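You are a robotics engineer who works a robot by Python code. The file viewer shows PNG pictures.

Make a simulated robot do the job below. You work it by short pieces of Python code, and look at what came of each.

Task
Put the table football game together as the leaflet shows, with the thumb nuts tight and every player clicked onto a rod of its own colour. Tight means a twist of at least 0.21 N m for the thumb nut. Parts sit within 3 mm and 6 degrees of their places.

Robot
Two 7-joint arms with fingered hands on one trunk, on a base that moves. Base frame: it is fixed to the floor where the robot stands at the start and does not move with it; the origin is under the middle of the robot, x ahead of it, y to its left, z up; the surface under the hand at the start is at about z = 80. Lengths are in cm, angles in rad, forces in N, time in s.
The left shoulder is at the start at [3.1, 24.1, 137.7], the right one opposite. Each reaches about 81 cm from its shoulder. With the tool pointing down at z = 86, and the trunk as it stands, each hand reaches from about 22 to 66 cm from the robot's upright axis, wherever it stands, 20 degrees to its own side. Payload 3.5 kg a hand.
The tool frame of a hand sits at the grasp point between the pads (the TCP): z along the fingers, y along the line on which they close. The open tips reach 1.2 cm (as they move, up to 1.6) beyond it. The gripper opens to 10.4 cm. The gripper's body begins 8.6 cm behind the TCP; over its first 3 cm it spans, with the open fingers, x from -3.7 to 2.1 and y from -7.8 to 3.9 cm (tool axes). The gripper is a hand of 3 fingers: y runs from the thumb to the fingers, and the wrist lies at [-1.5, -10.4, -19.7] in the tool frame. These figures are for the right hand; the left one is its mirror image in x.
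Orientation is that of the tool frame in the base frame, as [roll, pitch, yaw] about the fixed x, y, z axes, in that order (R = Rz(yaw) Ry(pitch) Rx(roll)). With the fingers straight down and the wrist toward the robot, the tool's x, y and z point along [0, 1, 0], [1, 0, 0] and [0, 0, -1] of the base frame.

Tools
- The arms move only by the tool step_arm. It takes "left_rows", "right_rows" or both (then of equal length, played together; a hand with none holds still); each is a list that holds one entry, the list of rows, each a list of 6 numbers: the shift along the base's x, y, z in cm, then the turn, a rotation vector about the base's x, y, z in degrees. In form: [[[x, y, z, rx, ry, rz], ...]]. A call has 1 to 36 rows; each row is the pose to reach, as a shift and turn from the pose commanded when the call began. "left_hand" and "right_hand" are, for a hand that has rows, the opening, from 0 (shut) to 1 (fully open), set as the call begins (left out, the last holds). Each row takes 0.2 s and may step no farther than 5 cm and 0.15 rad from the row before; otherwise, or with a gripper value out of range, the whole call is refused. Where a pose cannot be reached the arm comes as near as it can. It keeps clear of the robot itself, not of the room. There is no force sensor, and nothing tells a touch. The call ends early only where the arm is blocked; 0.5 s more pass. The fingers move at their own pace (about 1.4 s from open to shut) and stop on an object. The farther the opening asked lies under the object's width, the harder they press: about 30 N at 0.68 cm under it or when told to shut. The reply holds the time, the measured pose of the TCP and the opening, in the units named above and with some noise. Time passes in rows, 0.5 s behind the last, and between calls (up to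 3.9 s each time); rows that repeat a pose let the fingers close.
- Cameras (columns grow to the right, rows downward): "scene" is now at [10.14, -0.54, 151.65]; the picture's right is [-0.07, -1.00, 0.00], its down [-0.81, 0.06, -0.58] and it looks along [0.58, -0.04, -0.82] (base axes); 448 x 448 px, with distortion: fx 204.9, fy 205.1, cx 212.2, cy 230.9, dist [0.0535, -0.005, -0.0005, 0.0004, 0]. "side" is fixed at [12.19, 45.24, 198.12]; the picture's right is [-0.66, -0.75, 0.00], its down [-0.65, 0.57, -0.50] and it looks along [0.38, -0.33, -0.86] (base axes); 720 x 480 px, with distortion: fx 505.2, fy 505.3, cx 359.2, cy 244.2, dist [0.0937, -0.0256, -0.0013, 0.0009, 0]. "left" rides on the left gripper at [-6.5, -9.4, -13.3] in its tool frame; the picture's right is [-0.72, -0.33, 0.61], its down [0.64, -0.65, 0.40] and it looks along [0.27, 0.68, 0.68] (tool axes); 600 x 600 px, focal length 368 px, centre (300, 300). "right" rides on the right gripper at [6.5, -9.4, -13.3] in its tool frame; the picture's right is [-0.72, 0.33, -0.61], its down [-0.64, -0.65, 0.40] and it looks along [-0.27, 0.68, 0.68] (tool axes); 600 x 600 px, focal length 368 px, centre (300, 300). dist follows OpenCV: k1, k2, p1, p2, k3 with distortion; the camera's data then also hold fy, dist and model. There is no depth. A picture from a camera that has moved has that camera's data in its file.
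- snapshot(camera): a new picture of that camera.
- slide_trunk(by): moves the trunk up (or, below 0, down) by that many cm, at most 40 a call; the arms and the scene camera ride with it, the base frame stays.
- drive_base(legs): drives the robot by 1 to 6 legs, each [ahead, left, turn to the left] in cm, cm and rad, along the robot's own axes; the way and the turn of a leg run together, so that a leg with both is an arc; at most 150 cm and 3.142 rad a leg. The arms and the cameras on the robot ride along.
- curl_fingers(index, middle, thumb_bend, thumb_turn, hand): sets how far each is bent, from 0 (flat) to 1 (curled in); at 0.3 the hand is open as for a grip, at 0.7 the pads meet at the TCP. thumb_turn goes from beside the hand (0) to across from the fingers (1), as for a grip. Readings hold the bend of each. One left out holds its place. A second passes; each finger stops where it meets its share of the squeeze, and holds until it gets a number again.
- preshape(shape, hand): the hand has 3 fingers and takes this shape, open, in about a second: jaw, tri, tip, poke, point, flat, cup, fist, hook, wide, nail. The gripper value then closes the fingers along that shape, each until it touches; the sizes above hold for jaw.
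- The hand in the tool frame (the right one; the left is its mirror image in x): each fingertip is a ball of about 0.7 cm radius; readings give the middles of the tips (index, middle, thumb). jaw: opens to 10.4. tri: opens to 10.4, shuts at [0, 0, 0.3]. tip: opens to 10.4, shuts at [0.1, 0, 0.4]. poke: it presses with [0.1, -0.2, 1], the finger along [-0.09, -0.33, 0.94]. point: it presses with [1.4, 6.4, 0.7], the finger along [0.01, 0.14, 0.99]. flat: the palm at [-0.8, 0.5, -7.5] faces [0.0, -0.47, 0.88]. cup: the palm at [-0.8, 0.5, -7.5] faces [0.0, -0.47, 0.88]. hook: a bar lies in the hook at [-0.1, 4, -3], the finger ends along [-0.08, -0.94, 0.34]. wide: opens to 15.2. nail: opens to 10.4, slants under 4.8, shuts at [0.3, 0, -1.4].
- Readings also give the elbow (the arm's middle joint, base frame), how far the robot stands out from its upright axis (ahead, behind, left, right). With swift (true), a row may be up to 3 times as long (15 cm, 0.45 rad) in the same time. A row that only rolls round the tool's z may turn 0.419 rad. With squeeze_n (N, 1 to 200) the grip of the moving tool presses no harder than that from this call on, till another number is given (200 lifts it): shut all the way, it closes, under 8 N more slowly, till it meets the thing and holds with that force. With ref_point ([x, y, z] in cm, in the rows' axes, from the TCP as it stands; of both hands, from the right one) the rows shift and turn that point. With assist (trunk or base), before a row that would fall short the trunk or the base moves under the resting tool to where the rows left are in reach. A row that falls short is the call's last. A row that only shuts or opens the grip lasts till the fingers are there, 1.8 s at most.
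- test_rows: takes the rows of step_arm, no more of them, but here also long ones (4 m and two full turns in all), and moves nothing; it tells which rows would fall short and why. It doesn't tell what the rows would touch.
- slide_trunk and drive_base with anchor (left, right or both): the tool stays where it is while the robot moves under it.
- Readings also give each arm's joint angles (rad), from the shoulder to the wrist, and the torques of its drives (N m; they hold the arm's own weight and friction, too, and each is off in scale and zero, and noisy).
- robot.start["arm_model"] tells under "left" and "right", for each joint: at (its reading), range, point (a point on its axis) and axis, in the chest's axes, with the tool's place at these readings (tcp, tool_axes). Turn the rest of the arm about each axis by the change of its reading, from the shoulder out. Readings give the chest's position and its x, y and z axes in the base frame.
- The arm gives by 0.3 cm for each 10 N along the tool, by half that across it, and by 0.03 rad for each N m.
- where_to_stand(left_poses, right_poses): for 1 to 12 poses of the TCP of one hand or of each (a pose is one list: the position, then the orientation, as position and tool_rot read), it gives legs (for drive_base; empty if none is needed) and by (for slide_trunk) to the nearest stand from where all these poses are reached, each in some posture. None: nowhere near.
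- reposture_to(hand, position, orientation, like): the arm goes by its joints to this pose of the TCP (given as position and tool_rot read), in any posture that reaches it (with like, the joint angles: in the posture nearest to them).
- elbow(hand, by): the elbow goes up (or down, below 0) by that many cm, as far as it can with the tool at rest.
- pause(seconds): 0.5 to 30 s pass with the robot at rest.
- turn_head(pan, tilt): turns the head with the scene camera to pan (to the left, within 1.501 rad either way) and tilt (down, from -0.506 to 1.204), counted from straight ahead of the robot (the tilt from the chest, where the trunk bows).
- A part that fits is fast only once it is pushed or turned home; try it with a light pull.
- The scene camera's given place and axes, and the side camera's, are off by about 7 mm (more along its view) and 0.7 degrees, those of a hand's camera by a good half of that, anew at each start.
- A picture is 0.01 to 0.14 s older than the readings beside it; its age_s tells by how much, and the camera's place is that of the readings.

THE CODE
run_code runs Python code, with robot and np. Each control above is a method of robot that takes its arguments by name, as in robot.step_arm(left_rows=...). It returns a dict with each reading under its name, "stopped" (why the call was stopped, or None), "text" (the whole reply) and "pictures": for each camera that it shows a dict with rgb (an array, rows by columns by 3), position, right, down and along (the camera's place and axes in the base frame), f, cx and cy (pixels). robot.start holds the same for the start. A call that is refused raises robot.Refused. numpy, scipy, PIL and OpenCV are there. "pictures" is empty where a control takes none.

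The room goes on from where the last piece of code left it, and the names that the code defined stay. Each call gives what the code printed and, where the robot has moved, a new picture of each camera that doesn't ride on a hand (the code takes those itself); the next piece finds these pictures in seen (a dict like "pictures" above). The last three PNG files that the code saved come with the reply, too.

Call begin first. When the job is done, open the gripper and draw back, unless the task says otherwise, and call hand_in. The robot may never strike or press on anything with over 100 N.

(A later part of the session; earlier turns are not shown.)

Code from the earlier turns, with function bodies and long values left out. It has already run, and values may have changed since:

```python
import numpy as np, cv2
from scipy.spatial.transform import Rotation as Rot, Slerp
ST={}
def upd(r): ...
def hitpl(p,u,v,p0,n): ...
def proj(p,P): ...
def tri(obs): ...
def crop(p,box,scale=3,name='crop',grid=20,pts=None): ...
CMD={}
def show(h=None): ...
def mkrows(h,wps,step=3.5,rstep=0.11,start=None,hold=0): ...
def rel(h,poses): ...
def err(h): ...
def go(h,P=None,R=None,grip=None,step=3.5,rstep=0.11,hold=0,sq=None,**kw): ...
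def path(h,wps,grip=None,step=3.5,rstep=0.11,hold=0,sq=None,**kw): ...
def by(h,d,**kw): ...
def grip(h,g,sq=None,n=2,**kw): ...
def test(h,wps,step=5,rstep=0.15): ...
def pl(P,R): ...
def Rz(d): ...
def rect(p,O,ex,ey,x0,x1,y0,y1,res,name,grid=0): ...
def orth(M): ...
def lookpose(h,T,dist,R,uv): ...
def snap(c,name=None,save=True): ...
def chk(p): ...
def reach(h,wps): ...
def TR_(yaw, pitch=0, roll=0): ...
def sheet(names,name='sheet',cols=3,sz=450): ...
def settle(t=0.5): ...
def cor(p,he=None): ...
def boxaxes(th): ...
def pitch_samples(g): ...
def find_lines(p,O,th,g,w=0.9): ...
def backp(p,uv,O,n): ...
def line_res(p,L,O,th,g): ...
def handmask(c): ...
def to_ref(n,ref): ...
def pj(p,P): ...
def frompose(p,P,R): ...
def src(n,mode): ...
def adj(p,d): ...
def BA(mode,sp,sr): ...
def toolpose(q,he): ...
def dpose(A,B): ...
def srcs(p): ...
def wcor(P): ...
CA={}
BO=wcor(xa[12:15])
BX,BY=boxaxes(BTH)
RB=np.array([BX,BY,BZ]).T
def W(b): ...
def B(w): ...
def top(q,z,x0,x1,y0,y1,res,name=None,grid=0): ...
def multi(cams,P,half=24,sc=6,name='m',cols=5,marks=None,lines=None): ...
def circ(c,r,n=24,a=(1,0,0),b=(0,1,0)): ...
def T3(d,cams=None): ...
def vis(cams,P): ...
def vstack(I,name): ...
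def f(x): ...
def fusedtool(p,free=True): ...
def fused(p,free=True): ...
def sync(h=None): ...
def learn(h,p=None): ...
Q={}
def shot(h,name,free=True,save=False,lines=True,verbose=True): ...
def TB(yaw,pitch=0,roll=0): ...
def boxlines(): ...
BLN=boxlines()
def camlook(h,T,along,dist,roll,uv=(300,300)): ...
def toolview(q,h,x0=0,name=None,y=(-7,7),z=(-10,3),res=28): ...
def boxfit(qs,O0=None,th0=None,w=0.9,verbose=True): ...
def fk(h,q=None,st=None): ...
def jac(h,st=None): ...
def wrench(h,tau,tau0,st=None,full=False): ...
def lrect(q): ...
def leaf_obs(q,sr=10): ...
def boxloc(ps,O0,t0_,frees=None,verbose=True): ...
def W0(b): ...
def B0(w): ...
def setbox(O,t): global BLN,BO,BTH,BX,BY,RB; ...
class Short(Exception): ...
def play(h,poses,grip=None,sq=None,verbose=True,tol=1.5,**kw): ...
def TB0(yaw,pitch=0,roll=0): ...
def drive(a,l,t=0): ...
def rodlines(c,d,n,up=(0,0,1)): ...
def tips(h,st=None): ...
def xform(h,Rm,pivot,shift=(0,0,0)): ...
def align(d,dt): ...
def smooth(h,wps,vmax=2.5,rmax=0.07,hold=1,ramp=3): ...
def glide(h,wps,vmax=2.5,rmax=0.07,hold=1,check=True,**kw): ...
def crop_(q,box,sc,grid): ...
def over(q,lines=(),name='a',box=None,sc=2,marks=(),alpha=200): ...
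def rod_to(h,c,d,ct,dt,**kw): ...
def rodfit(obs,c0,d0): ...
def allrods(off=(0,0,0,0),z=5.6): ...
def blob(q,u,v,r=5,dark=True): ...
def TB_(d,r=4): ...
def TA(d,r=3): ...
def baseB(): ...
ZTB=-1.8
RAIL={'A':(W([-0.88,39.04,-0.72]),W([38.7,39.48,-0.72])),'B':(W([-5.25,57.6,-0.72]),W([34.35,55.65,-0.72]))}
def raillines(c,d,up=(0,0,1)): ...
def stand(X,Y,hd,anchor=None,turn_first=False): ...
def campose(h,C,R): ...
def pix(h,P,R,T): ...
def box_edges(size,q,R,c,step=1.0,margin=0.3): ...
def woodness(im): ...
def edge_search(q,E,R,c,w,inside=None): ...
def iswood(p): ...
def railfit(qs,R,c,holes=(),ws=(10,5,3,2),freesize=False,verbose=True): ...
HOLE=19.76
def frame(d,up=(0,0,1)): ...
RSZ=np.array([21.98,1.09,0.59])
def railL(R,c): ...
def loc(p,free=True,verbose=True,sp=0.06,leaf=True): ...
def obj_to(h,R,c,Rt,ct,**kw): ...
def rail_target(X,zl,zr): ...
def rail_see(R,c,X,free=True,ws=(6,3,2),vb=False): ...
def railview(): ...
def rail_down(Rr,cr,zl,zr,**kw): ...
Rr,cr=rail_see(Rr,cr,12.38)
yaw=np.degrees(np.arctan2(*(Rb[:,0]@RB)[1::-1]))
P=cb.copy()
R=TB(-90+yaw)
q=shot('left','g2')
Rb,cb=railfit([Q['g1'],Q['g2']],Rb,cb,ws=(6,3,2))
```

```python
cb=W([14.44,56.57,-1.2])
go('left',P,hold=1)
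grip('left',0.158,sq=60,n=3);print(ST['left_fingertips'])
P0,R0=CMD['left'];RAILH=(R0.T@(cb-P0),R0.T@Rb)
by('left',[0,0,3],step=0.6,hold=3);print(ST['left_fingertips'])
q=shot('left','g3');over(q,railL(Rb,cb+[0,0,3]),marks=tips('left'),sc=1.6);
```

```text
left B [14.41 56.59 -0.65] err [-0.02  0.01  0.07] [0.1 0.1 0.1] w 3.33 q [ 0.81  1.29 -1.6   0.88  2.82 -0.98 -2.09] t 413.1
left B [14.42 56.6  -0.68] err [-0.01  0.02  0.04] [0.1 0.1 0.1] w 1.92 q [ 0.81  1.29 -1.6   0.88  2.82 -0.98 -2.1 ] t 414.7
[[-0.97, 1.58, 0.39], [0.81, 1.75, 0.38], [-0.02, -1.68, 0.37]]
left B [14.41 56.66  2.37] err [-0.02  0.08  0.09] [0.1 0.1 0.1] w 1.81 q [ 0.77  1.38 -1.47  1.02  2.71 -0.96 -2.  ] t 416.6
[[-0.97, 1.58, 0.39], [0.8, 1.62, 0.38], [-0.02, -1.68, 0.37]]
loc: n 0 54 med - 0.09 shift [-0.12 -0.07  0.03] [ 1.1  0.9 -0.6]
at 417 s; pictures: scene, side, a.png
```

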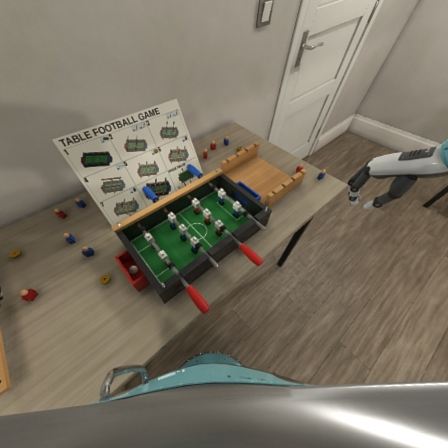

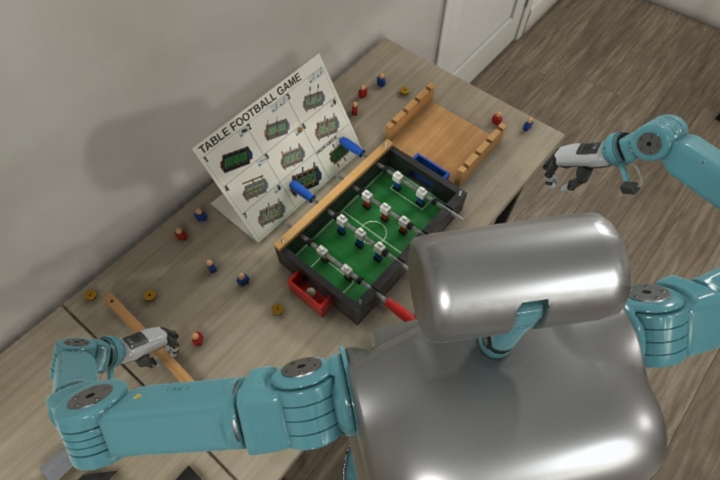

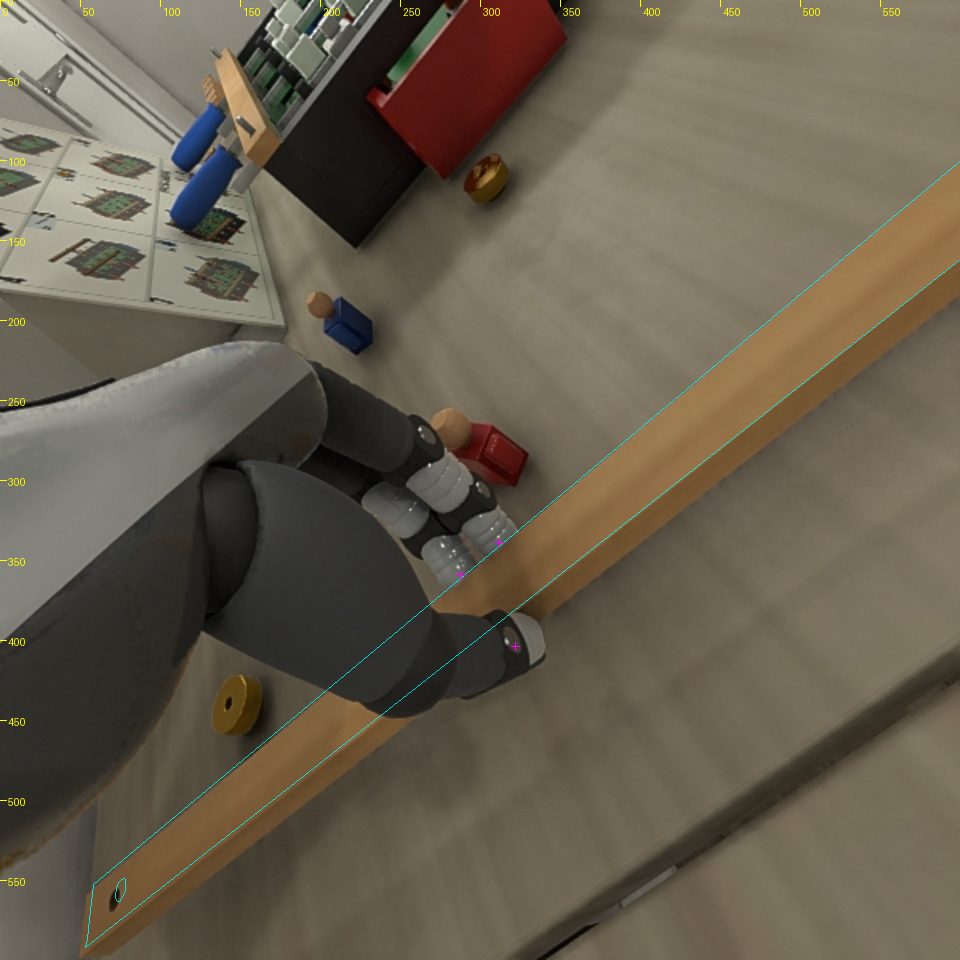

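```python
glide('left',[(W([13,55,17]),R),(W([10,38,18]),TB(-90)),(W([5,28,18]),TB(0))],vmax=2.2,rmax=0.06)
stand(-45.4,31,0,anchor='left',turn_first=True)
stand(-48.5,5,0,anchor='left')
```

```text
left B [ 4.98 27.86 18.  ] err [-0.02 -0.14  0.  ] [-0.2 -0.2 -0.1] w 1.77 q [ 0.92  0.96 -1.07  2.3   0.54 -1.86  1.68] t 427.9
base [-45.6  30.5  -0.8] None 434.1 [] L [ 5.1 27.3 18. ] R [-2.6 -6.  24.2]
base [-48.4   5.1   0.4] None 440.7 [] L [ 5.1 27.2 18. ] R [ -4.8 -31.2  24.2]
at 441 s; pictures: scene, side
```

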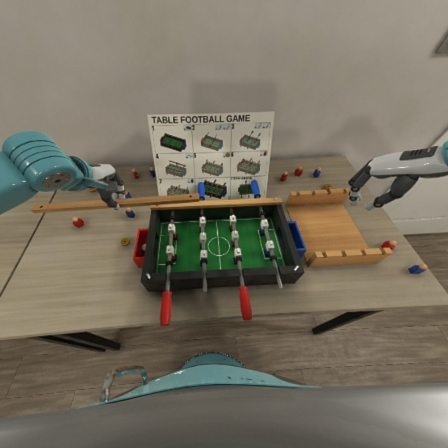

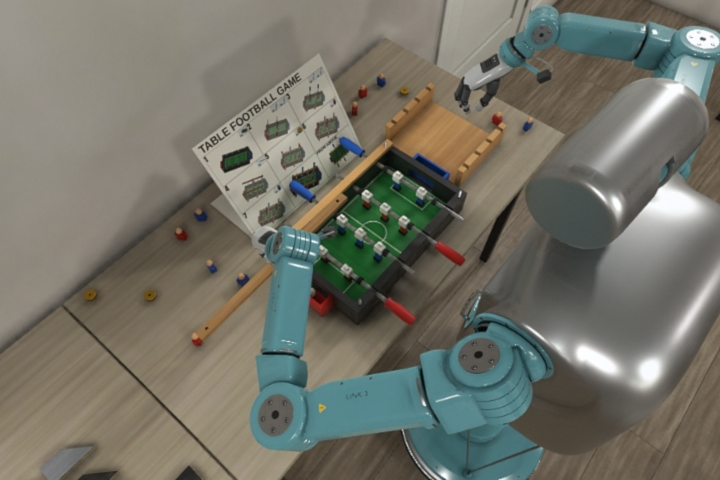

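```python
XR=-12.38;HOLE=19.79
by('right',-6*BY)
glide('left',[(W([0,3,17]),TB(0)),(W([XR,0,15]),TB(0)),(W([XR,0,12]),TB(0))],vmax=2.2,hold=2)
P,R=campose('right',W([-14.5,-22,33]),TB(50,-18,0));print(B(P),pix('right',P,R,W([XR,-19.7,9])))
glide('right',[(P+[0,0,5]-5*BY,R),(P,R)],vmax=3.5,rmax=0.1,hold=2)
q=shot('right','r');ql=shot('left','l')
P0,R0=CMD['left'];Rr=R0@RAILH[1];cr=P0+R0@RAILH[0]
Rr,cr=railfit([q,ql],Rr,cr,ws=(20,12,6,3,2))
over(q,railL(Rr,cr)+BLN,alpha=120,sc=1.7);over(ql,railL(Rr,cr)+BLN,name='b',alpha=120,sc=1.7);
```

```text
right B [ -5.08 -37.38  24.14] err [-0.24 -0.14 -0.07] [0.  0.2 0.2] w 0.95 q [ 0.88  1.52 -0.83  1.75  1.92 -1.01 -0.68] t 441.5
left B [-12.52  -0.07  12.15] err [-0.14 -0.07  0.15] [ 0.  -0.1  0.2] w 1.78 q [ 0.96  0.09 -1.5   1.96  0.25 -1.88  1.57] t 448.7
[ -6.416 -22.478  17.446] [134.027 336.058]
right B [ -6.46 -22.39  17.47] err [-0.04  0.09  0.03] [-0.   0.1 -0.1] w 0.95 q [ 0.97  1.07 -0.95  1.98  1.31 -1.36 -0.08] t 452.2
loc: n 78 60 med 0.16 0.05 shift [-0.04 -0.04  0.02] [ 0.2 -1.   0.7]
loc: n 59 94 med 0.09 0.04 shift [-0.02  0.04 -0.15] [ 0.1 -1.6  1.3]
rail n [63, 88] med 0.16 holes(top) [-12.49  19.92  10.6 ] [-12.68 -19.59  12.99] roll -0.4 size [21.98  1.09  0.59]
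at 452 s; pictures: scene, side, a.png, b.png
```

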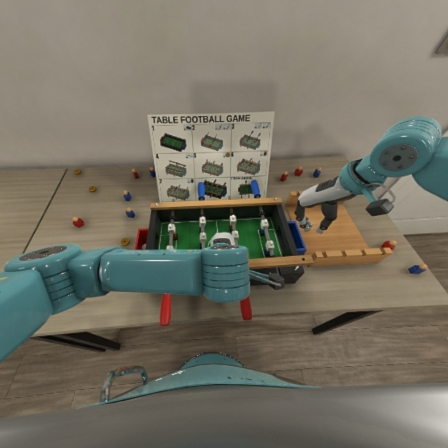

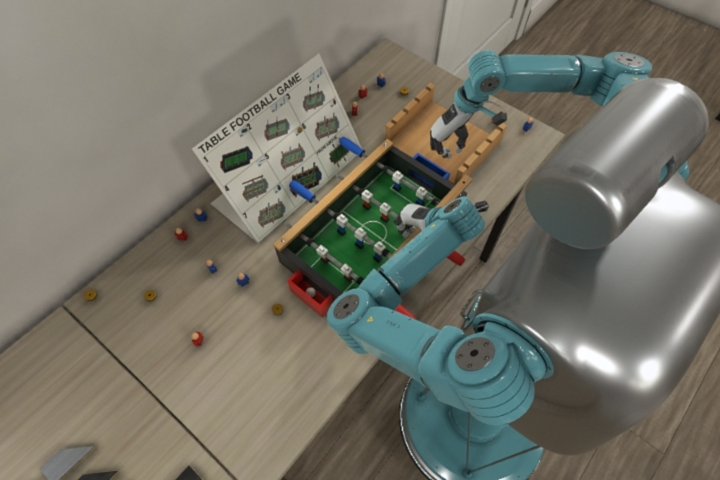

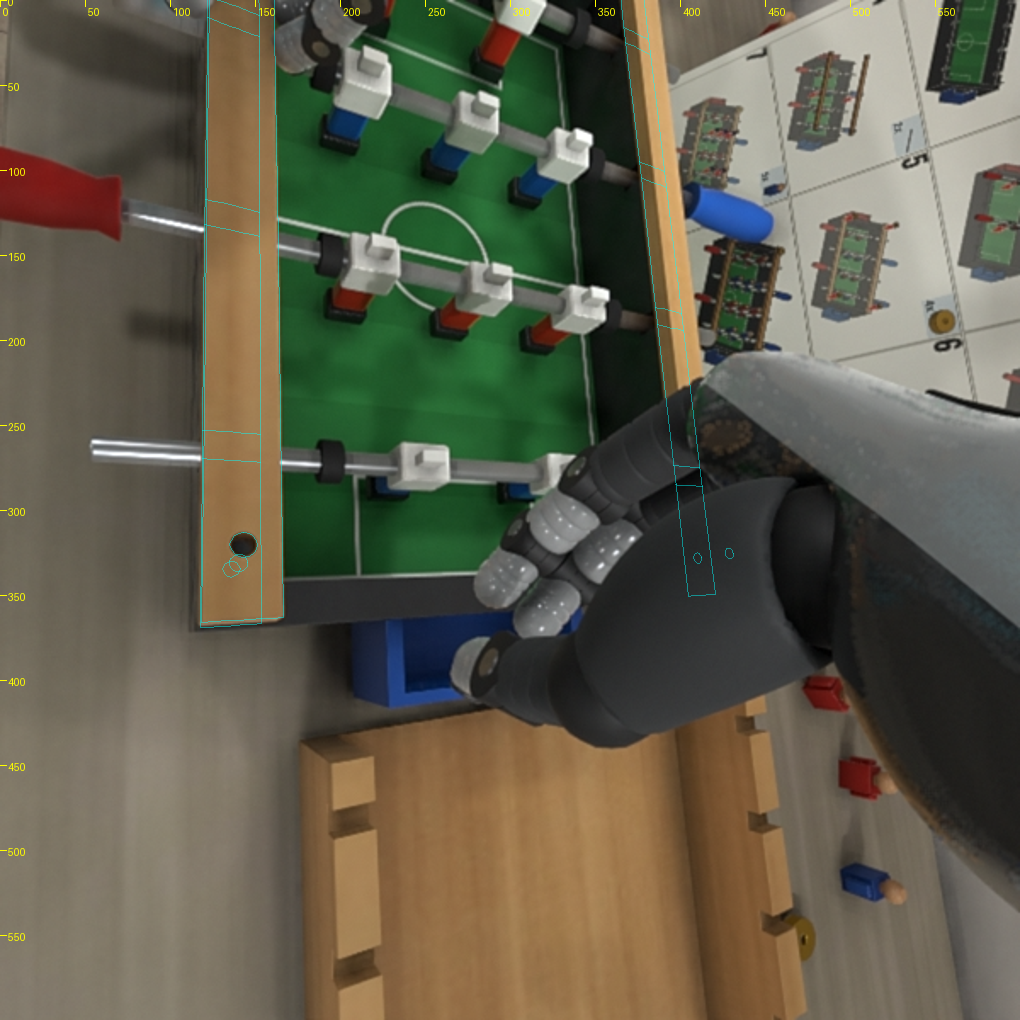

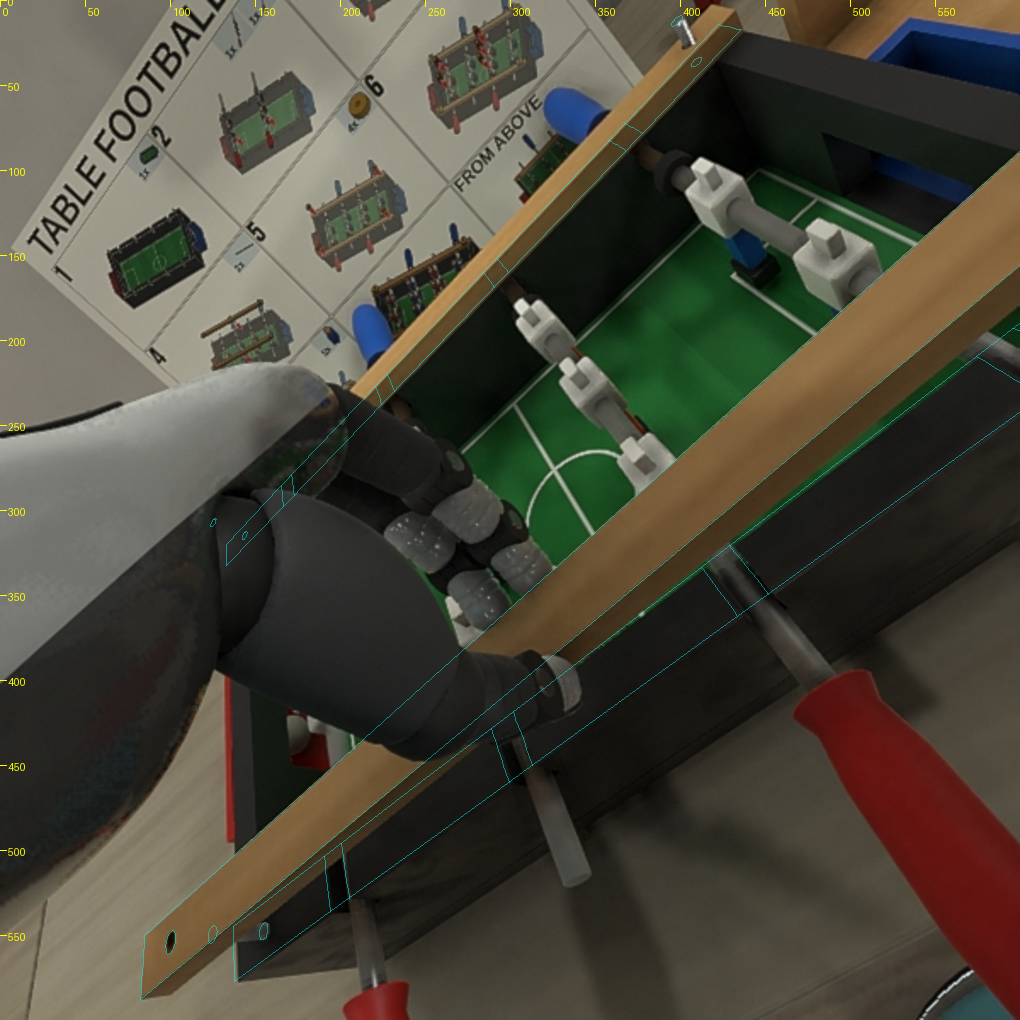

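```python
def rail_see(R,c,X,free=True,ws=(6,3,2),vb=False):
    q=shot('right','r',verbose=vb);ql=shot('left','l',free=free,verbose=vb)
    R,c=railfit([q,ql],R,c,ws=ws,verbose=False)
    l,r=B(c+R@[HOLE,0,-RSZ[2]]),B(c+R@[-HOLE,0,-RSZ[2]])
    print('hole bottoms - stud: left',(l-[X,HOLE,0]).round(2),'right',(r-[X,-HOLE,0]).round(2),'roll',np.degrees(np.arcsin(R[2,1])).round(1))
    return R,c
Rr,cr=obj_to('left',Rr,cr,*rail_target(XR,10.3,9.7),vmax=0.5,rmax=0.012,hold=3)
Rr,cr=rail_see(Rr,cr,XR,ws=(12,6,3,2))
for i in range(2):
    Rr,cr=obj_to('left',Rr,cr,*rail_target(XR,10.0,9.3),vmax=0.3,rmax=0.004,hold=3,verbose=False)
    Rr,cr=rail_see(Rr,cr,XR,ws=(10,5,3,2))
railview()
```

```text
left B [-12.29  -0.07  11.39] err [-0.05  0.11 -0.05] [ 0.   0.  -0.1] w 1.68 q [ 0.96  0.04 -1.52  1.89  0.26 -1.92  1.54] t 455.2
hole bottoms - stud: left [-0.02  0.08 10.97] right [0.06 0.13 8.95] roll 1.8
hole bottoms - stud: left [-0.22 -0.06  9.41] right [ 0.04 -0.06  9.76] roll -0.1
hole bottoms - stud: left [ 0.29  0.02 10.28] right [-0.11  0.04  9.06] roll -0.2
at 462 s; pictures: scene, side, a.png
```

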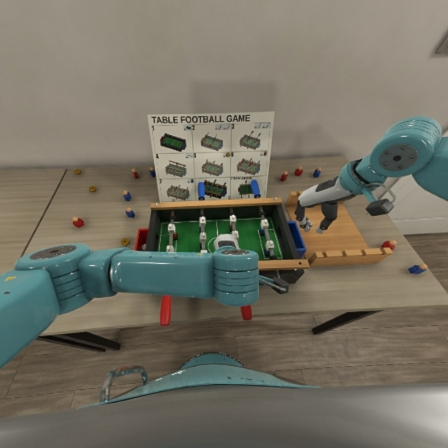

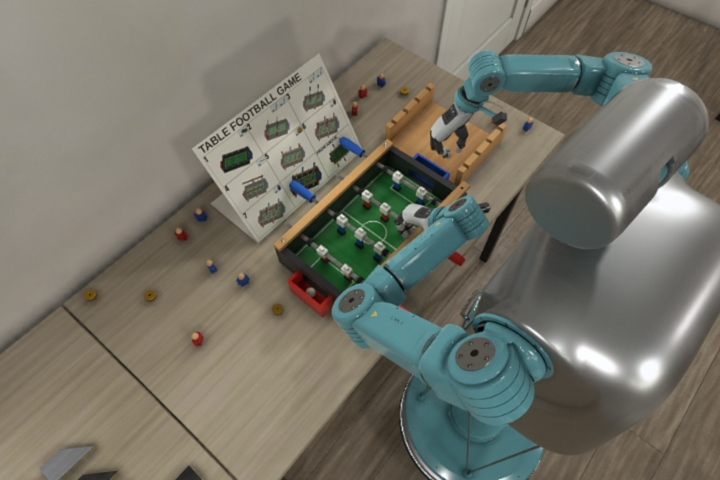

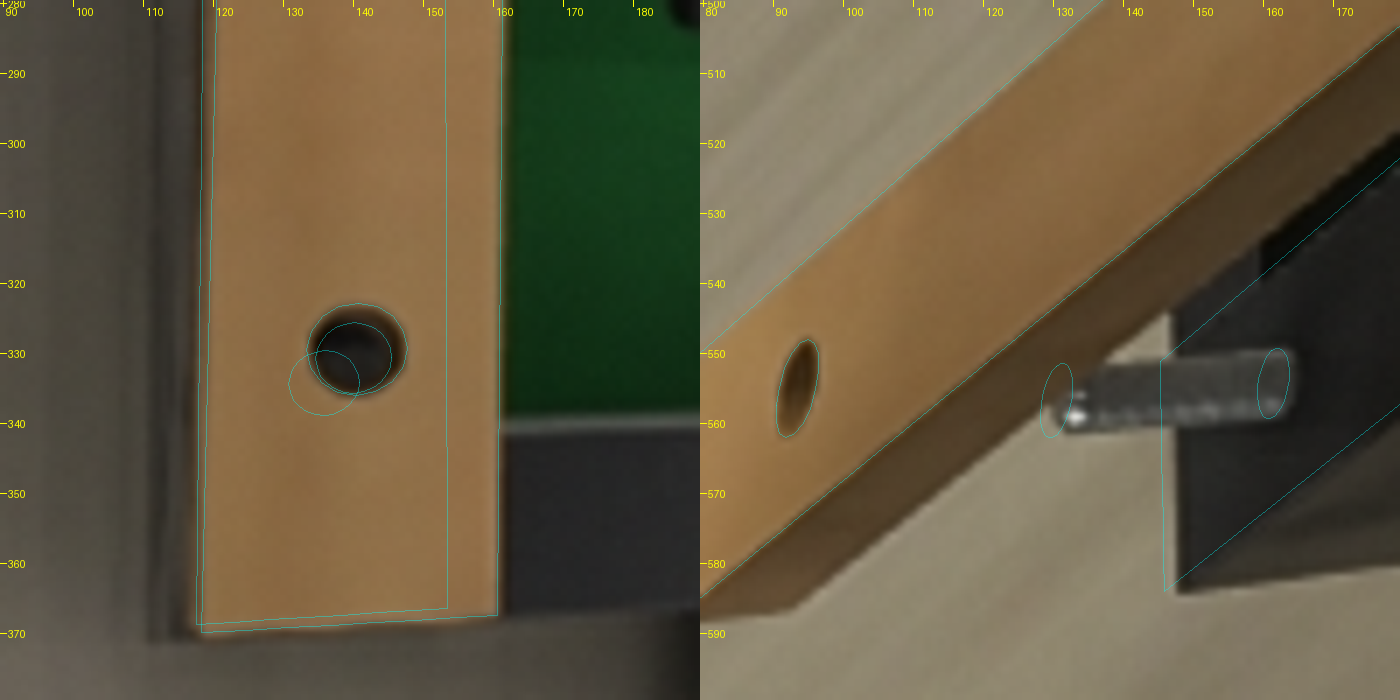

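```python
def holes(Rr,cr): return B(cr+Rr@[HOLE,0,-RSZ[2]])-[XR,HOLE,0],B(cr+Rr@[-HOLE,0,-RSZ[2]])-[XR,-HOLE,0]
def rail_shift(Rr,cr,d,**kw): return obj_to('left',Rr,cr,Rr,cr+np.array(d)@RB.T,vmax=0.25,hold=2,verbose=False,**kw)
for i in range(4):
    l,r=holes(Rr,cr)
    if np.hypot(r[0],r[1])<0.05: break
    Rr,cr=rail_shift(Rr,cr,[-r[0],-r[1],0]);Rr,cr=rail_see(Rr,cr,XR)
l,r=holes(Rr,cr)
Rr,cr=rail_shift(Rr,cr,[-r[0],-r[1],8.4-r[2]]);Rr,cr=rail_see(Rr,cr,XR,ws=(10,5,3,2));railview()
```

```text
hole bottoms - stud: left [ 0.58 -0.09  9.84] right [-0.26 -0.08  9.37] roll 1.0
hole bottoms - stud: left [ 0.46 -0.    9.67] right [ 0.43 -0.    9.46] roll -0.1
hole bottoms - stud: left [0.27 0.01 9.18] right [-0.17  0.02  9.91] roll 0.7
hole bottoms - stud: left [ 0.04 -0.12  8.2 ] right [ 0.2  -0.03 10.84] roll 3.6
hole bottoms - stud: left [-0.09 -0.04  6.82] right [0.53 0.02 8.91] roll 8.3
at 471 s; pictures: scene, side, a.png
```

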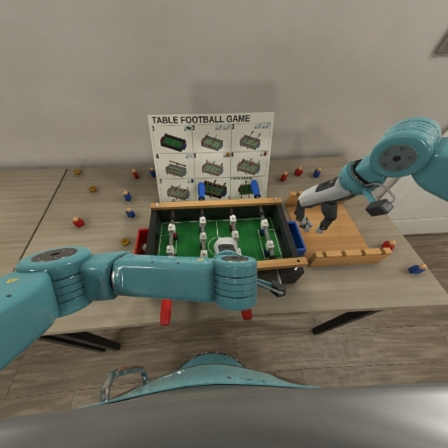

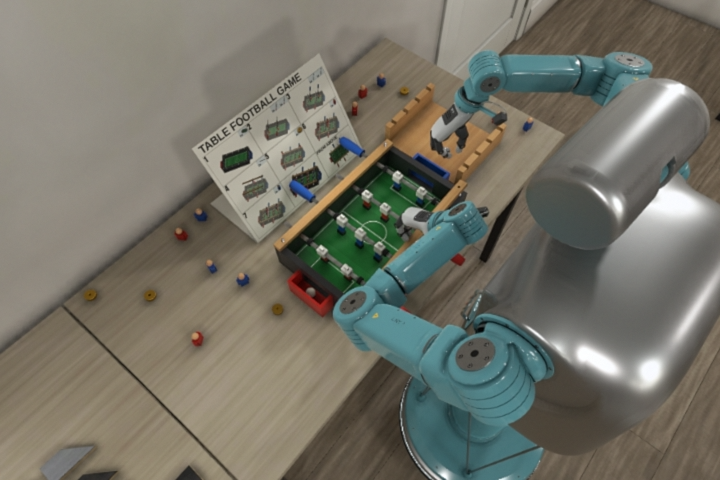

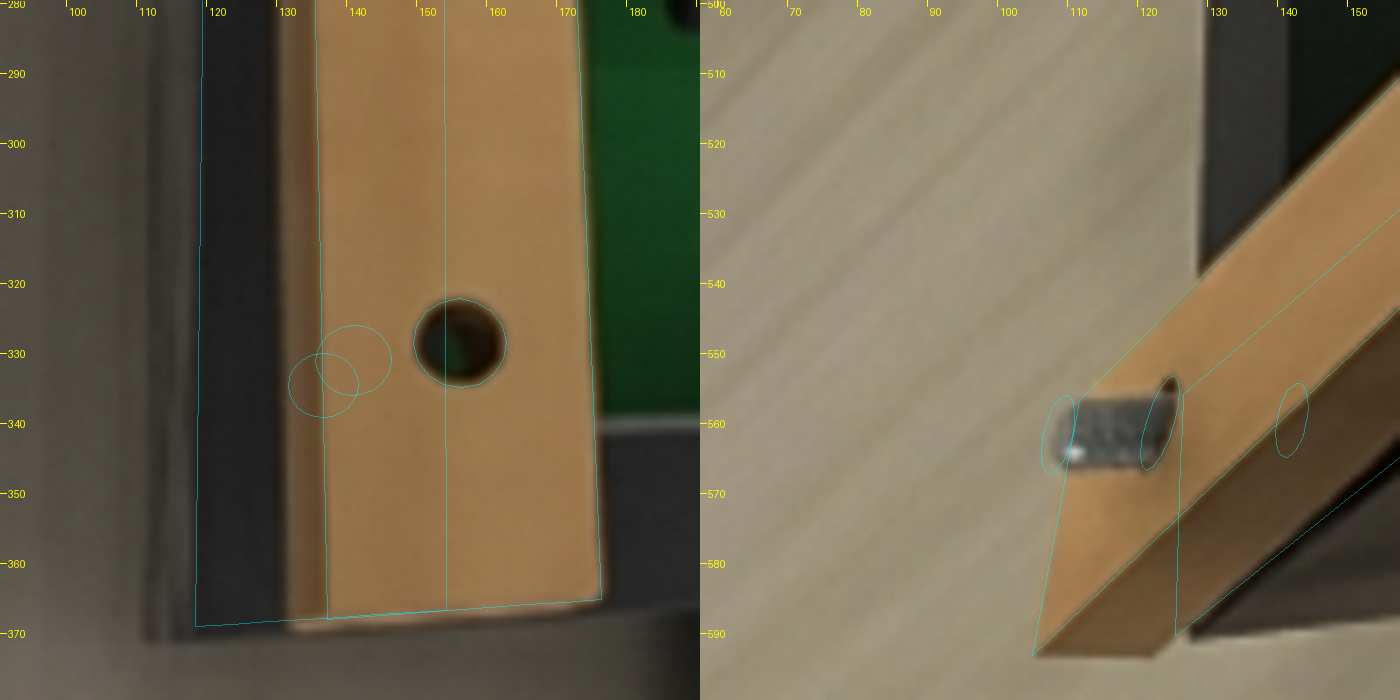

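```python
print(ST['left_fingertips'],ST['left_gripper_width'])
Rt,ct=rail_target(XR,6.85,8.85)
Rt=Rot.from_rotvec(Rt[:,0]*np.radians(2)).as_matrix()@Rt
Rr,cr=obj_to('left',Rr,cr,Rt,ct+0.03*BX,vmax=0.1,rmax=0.015,hold=2)
Rr,cr=rail_see(Rr,cr,XR,ws=(12,6,3,2));railview()
```

```text
[[-0.8, 1.52, 0.37], [0.99, 1.44, 0.3], [0.01, -1.75, 0.31]] 1.87
left B [-12.6   -0.13   9.9 ] err [ 0.08 -0.05  1.26] [-0.3 -1.3  0.3] w 1.62 q [ 0.94  0.04 -1.65  1.9   0.06 -1.9   1.62] t 474.0
hole bottoms - stud: left [-0.09 -0.04  6.82] right [0.54 0.02 8.9 ] roll 8.2
at 474 s; pictures: scene, side, a.png
```

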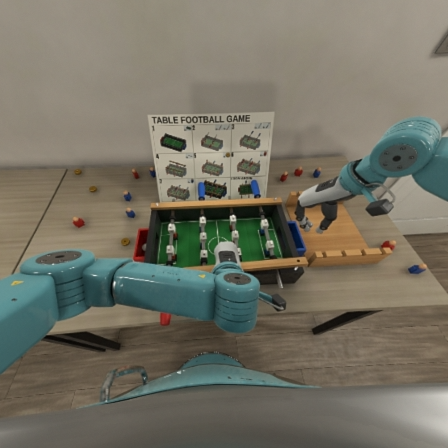

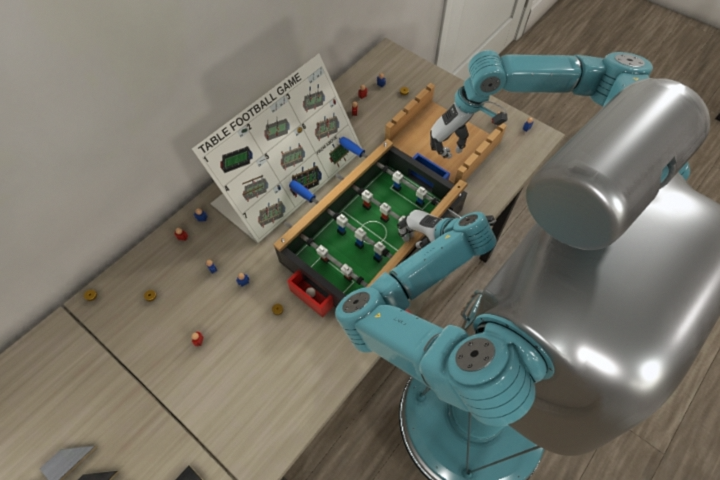

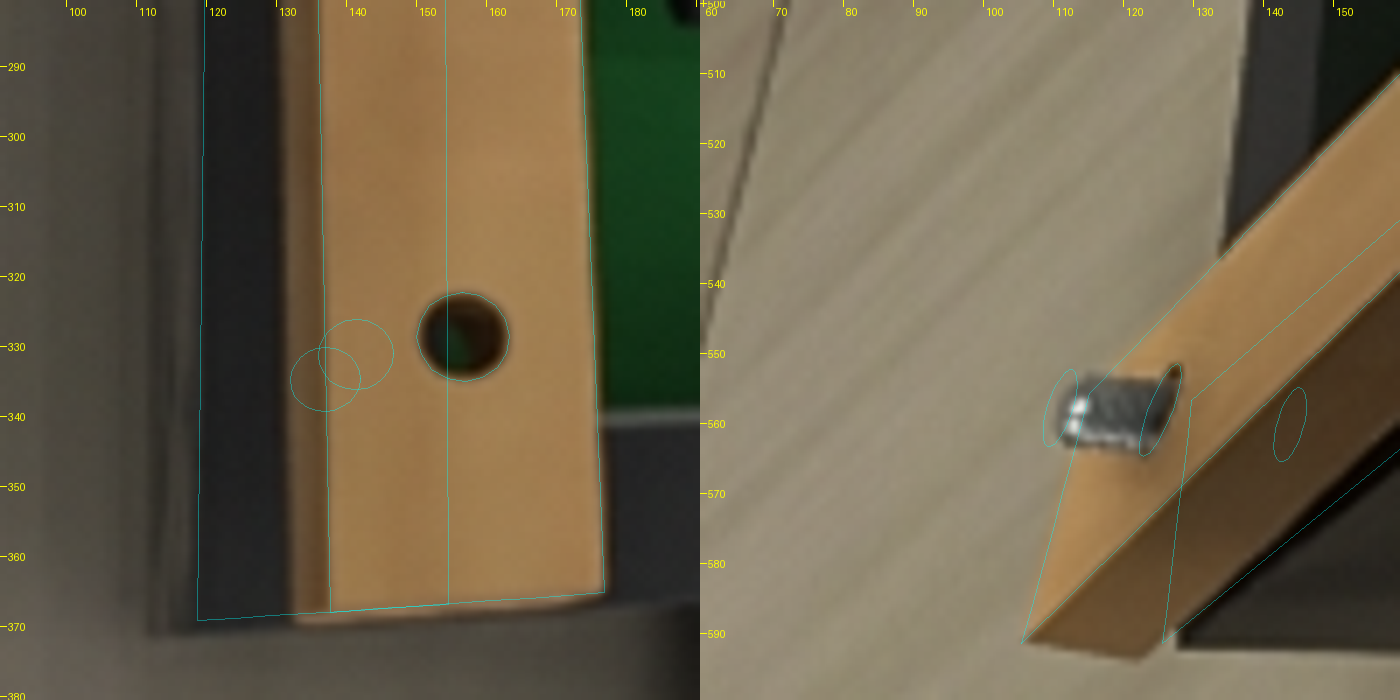

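```python
print(ST['left_joint torques'],B(tips('left')))
tq=ST['left_joint torques']
by('left',[0,0,1.6],step=0.6,hold=1)
print(wrench('left',tq,ST['left_joint torques']))
grip('left',0.36,n=2)
go('left',W([XR,0,12]),TB(0),hold=1)
Rr,cr=rail_see(Rr,cr,XR,ws=(12,6,3,2));railview()
over(Q['l'],railL(Rr,cr),name='b',alpha=120,sc=1.7);
```

```text
[1.01, -1.01, -2.28, 0.3, 2.82, 0.79, -0.03] [[-11.039  -0.975   9.691]
 [-11.018   0.657   9.713]
 [-14.145  -0.129   9.405]]
left B [-12.87  -0.17  10.42] err [-0.19 -0.1   0.18] [-0.1  0.1  0. ] w 1.63 q [ 0.96  0.04 -1.64  1.92  0.1  -1.91  1.62] t 475.0
[ -3.063  -2.906 -23.321]
left B [-12.83  -0.19  10.39] err [-0.15 -0.11  0.15] [-0.1  0.1 -0. ] w 3.73 q [ 0.96  0.04 -1.64  1.92  0.1  -1.91  1.62] t 476.0
left B [-12.43  -0.1   12.06] err [-0.05 -0.1   0.06] [-0.2  0.   0. ] w 3.73 q [ 0.95  0.09 -1.5   1.96  0.25 -1.87  1.57] t 476.9
hole bottoms - stud: left [-0.08 -0.04  6.66] right [0.42 0.03 8.97] roll 0.2
at 477 s; pictures: scene, side, a.png, b.png
```

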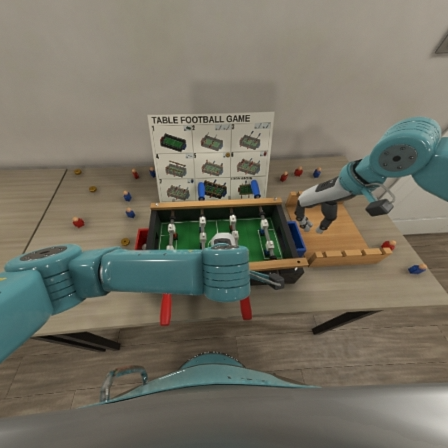

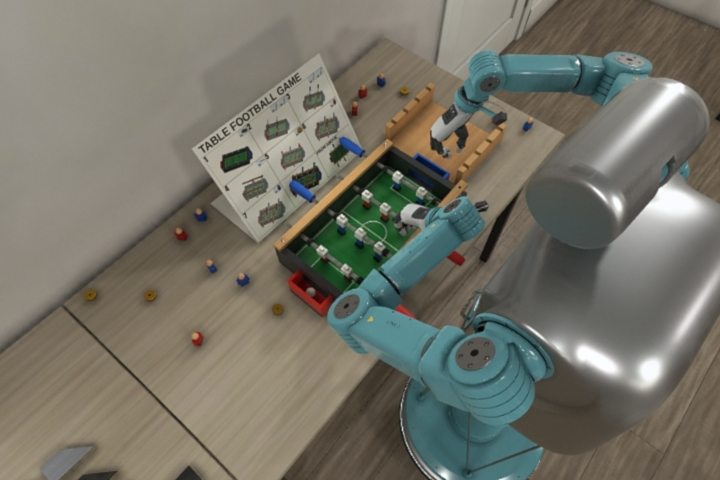

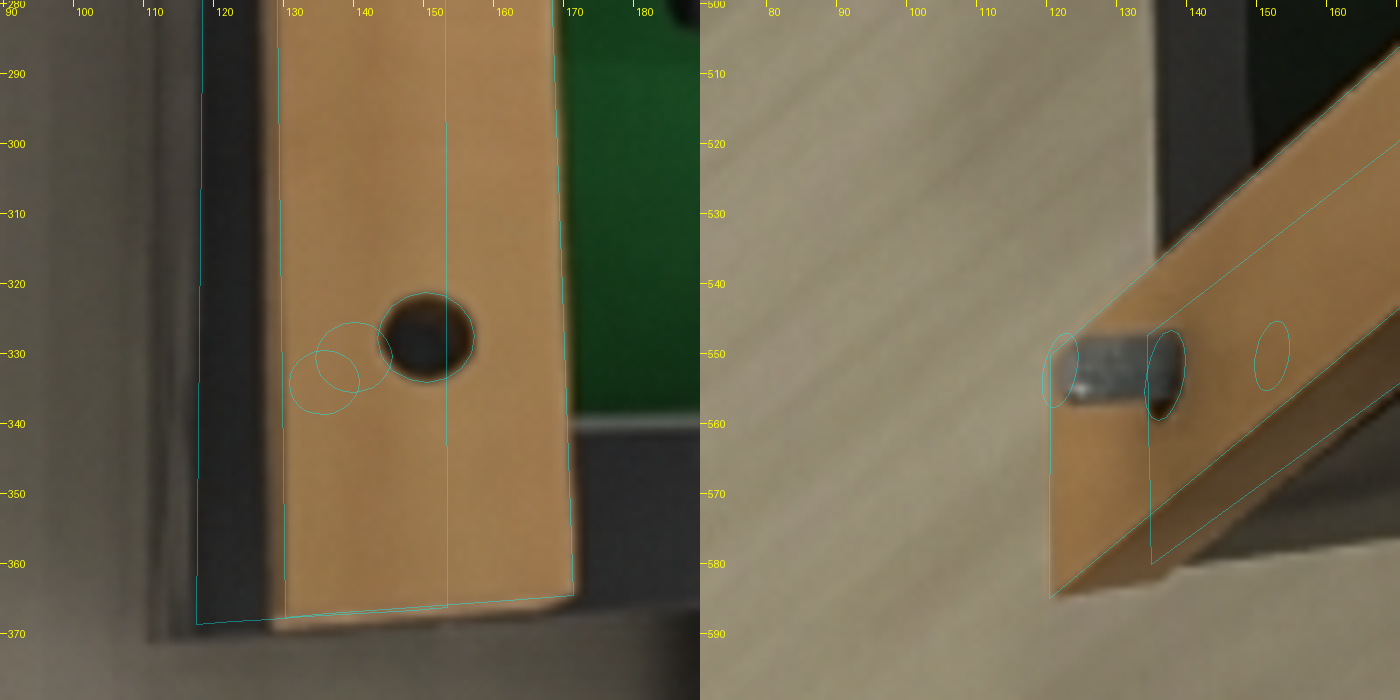

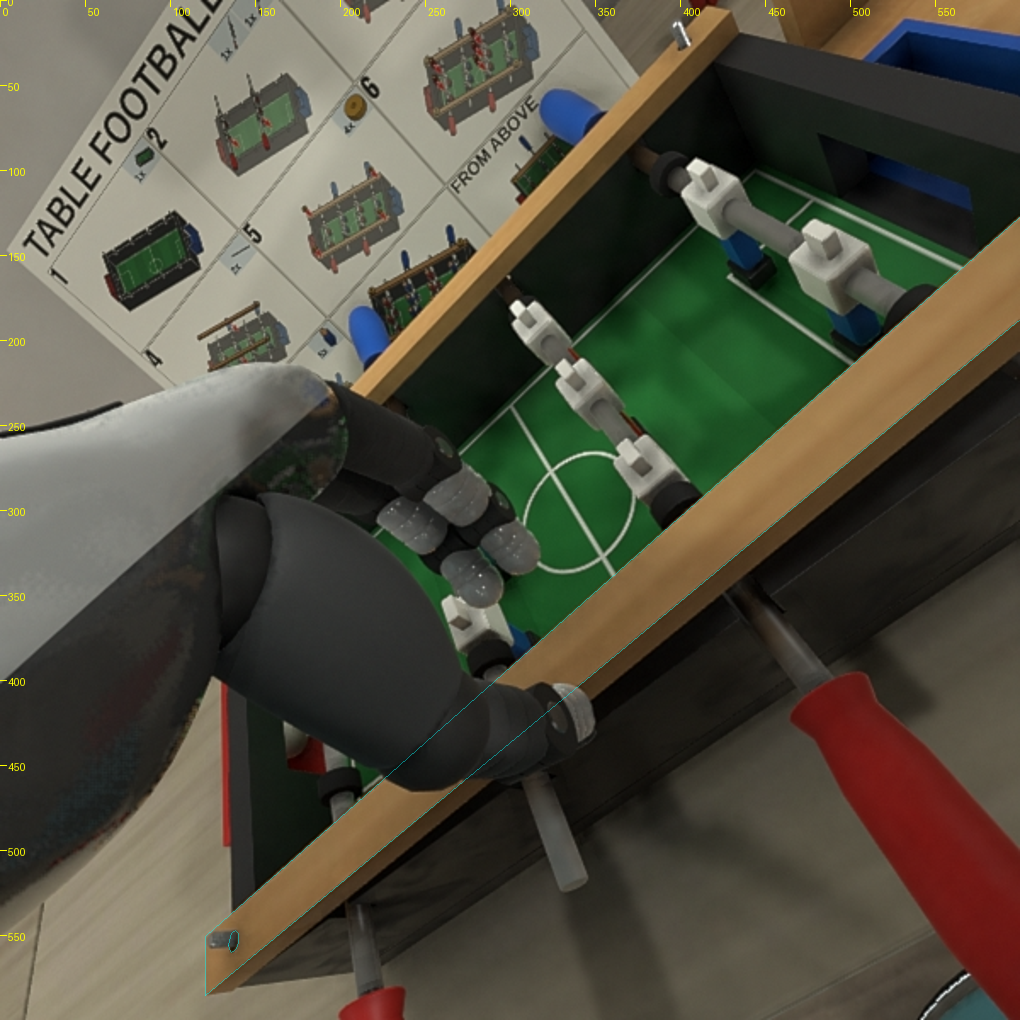

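```python
glide('left',[(W([-12.4,-9,12.5]),TB(0)),(W([-12.4,-9,9.3]),TB(0))],vmax=1.5)
Rr,cr=rail_see(Rr,cr,XR);print(B(tips('left')))
for i in range(9):
    by('left',-0.12*BX,step=0.04,hold=0,verbose=False)
    Rr,cr=rail_see(Rr,cr,XR,ws=(10,5,3,2));l,r=holes(Rr,cr)
    if r[2]<8.6 or r[0]<-0.1: break
print(B(tips('left')));railview()
```

```text
left B [-12.5   -9.07   9.31] err [-0.1  -0.07  0.01] [-0.2 -0.1  0. ] w 3.73 q [ 0.98 -0.2  -1.59  1.56  0.26 -1.75  1.64] t 480.3
hole bottoms - stud: left [-0.15 -0.01  6.81] right [0.44 0.05 8.95] roll 0.2
[[ -9.893  -9.951   8.982]
 [ -9.824  -8.221   8.875]
 [-15.194  -9.125   9.   ]]
hole bottoms - stud: left [-0.15  0.    6.81] right [0.44 0.06 8.95] roll 0.2
hole bottoms - stud: left [-0.16 -0.    6.82] right [0.43 0.06 8.96] roll 0.3
hole bottoms - stud: left [-0.18 -0.01  6.84] right [0.44 0.05 8.95] roll 0.3
hole bottoms - stud: left [-0.16 -0.01  6.82] right [0.44 0.06 8.94] roll 0.2
hole bottoms - stud: left [-0.16 -0.    6.82] right [0.32 0.06 8.95] roll 0.0
hole bottoms - stud: left [-0.09  0.01  6.72] right [-0.01  0.06  8.73] roll -0.3
hole bottoms - stud: left [-0.02  0.    6.53] right [0.04 0.   6.51] roll -0.7
[[-10.575  -9.991   9.012]
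 [-10.506  -8.262   8.905]
 [-15.875  -9.165   9.03 ]]
at 485 s; pictures: scene, side, a.png
```

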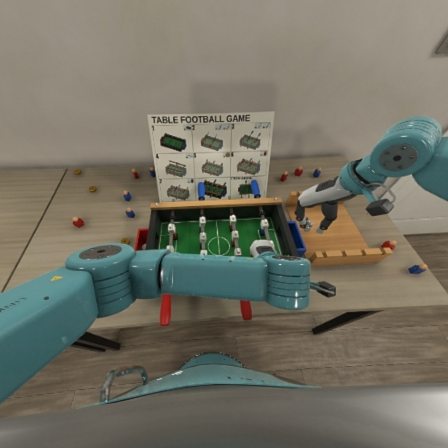

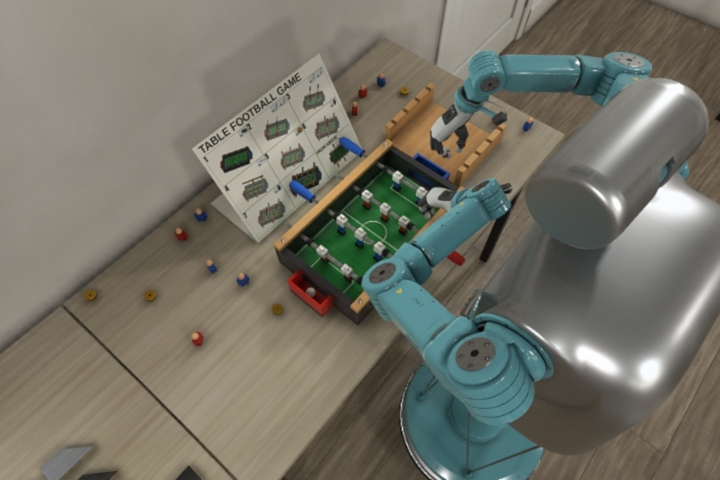

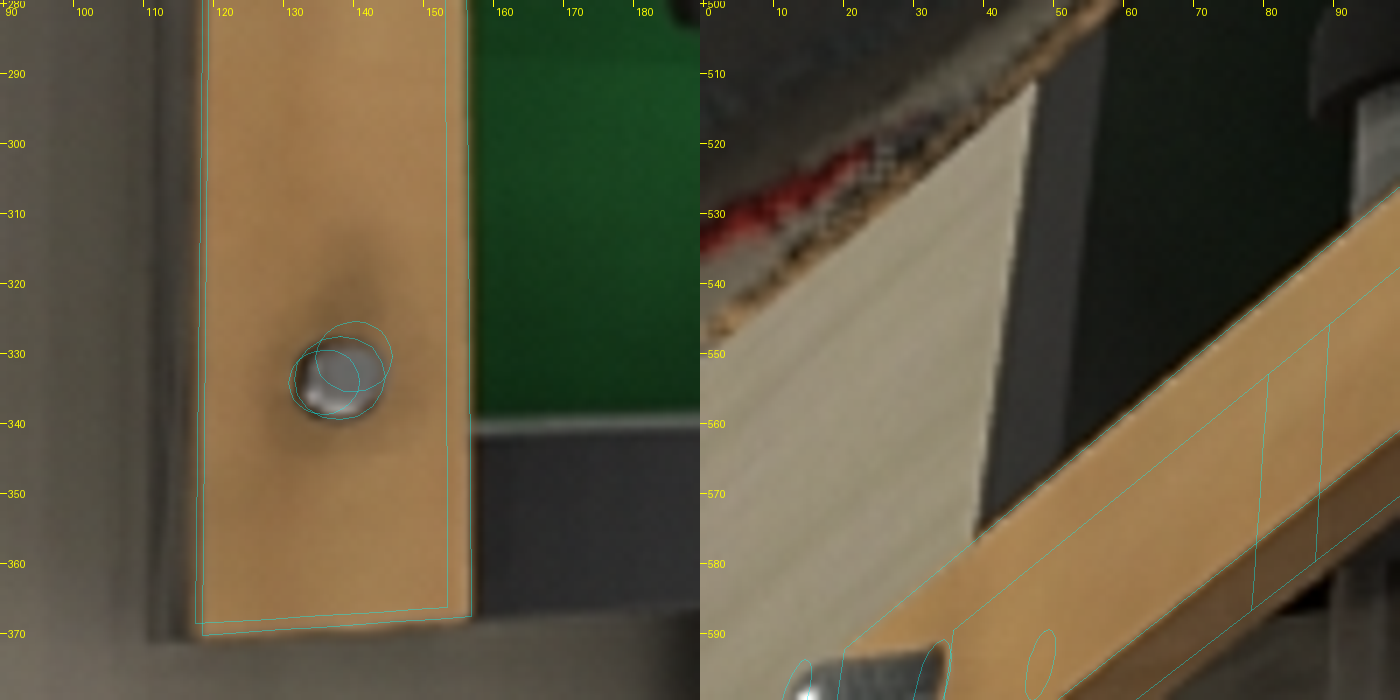

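```python
by('left',0.5*BX);by('left',[0,0,9])
glide('right',[(W([-2,-32,22]),TB(45))],vmax=4,rmax=0.12)
glide('left',[(W([-2,25,18]),TB(0))],vmax=4,rmax=0.12)
upd(robot.preshape(shape='tip',hand='left'))
N1=W([4.12,31.66,-0.4])
for k,(yaw,d,uv) in enumerate([(0,24,(400,400)),(-70,24,(400,400))]):
    R=TB(yaw);P=lookpose('left',N1,d,R,uv);P[2]=max(P[2],BO[2]+7);print(B(P))
    glide('left',[(P+[0,0,3],R),(P,R)],vmax=3,rmax=0.12,grip=0.36);shot('left',f'n{k}')
I=multi([(n,Q[n]) for n in('n0','n1')],N1,half=45,sc=8,name='a')
```

```text
left B [-12.76  -9.21   9.36] err [-0.02 -0.2   0.07] [-0.2 -0.1  0. ] w 3.74 q [ 0.97 -0.2  -1.59  1.57  0.26 -1.76  1.64] t 486.0
left B [-12.77  -9.04  18.52] err [-0.03 -0.03  0.23] [-0.3 -0.1  0. ] w 3.74 q [ 1.22 -0.23 -1.53  1.7   0.51 -1.9   1.71] t 487.1
right B [ -2.07 -32.03  21.75] err [-0.07 -0.03 -0.25] [-0.2 -0.1 -0.2] w 0.95 q [ 0.84  1.33 -0.76  1.77  1.69 -1.03 -0.49] t 488.8
left B [-1.84 25.22 18.09] err [0.16 0.22 0.09] [-0.3 -0.1  0. ] w 3.74 q [ 1.35  0.95 -1.52  2.17  0.69 -1.31  1.33] t 491.4
[ 4.167 32.629  7.699]
left B [ 4.29 32.7   7.87] err [0.12 0.07 0.17] [-0.2 -0.1  0. ] w 3.84 q [ 1.19  0.95 -1.58  1.74  0.61 -0.88  1.16] t 495.2
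loc: n 0 7 med - 0.1 shift [-0.01  0.02 -0.02] [0.9 0.4 0.2]
[ 5.047 31.947  7.699]
left B [ 5.02 31.94  7.79] err [-0.03 -0.    0.09] [ 0.4 -0.2 -0.1] w 3.84 q [ 1.26  0.82 -1.56  1.18  2.05 -0.87 -1.17] t 499.1
loc: n 61 72 med 0.12 0.05 shift [0.   0.01 0.03] [-0.1  1.   0.1]
at 499 s; pictures: scene, side, a.png
```

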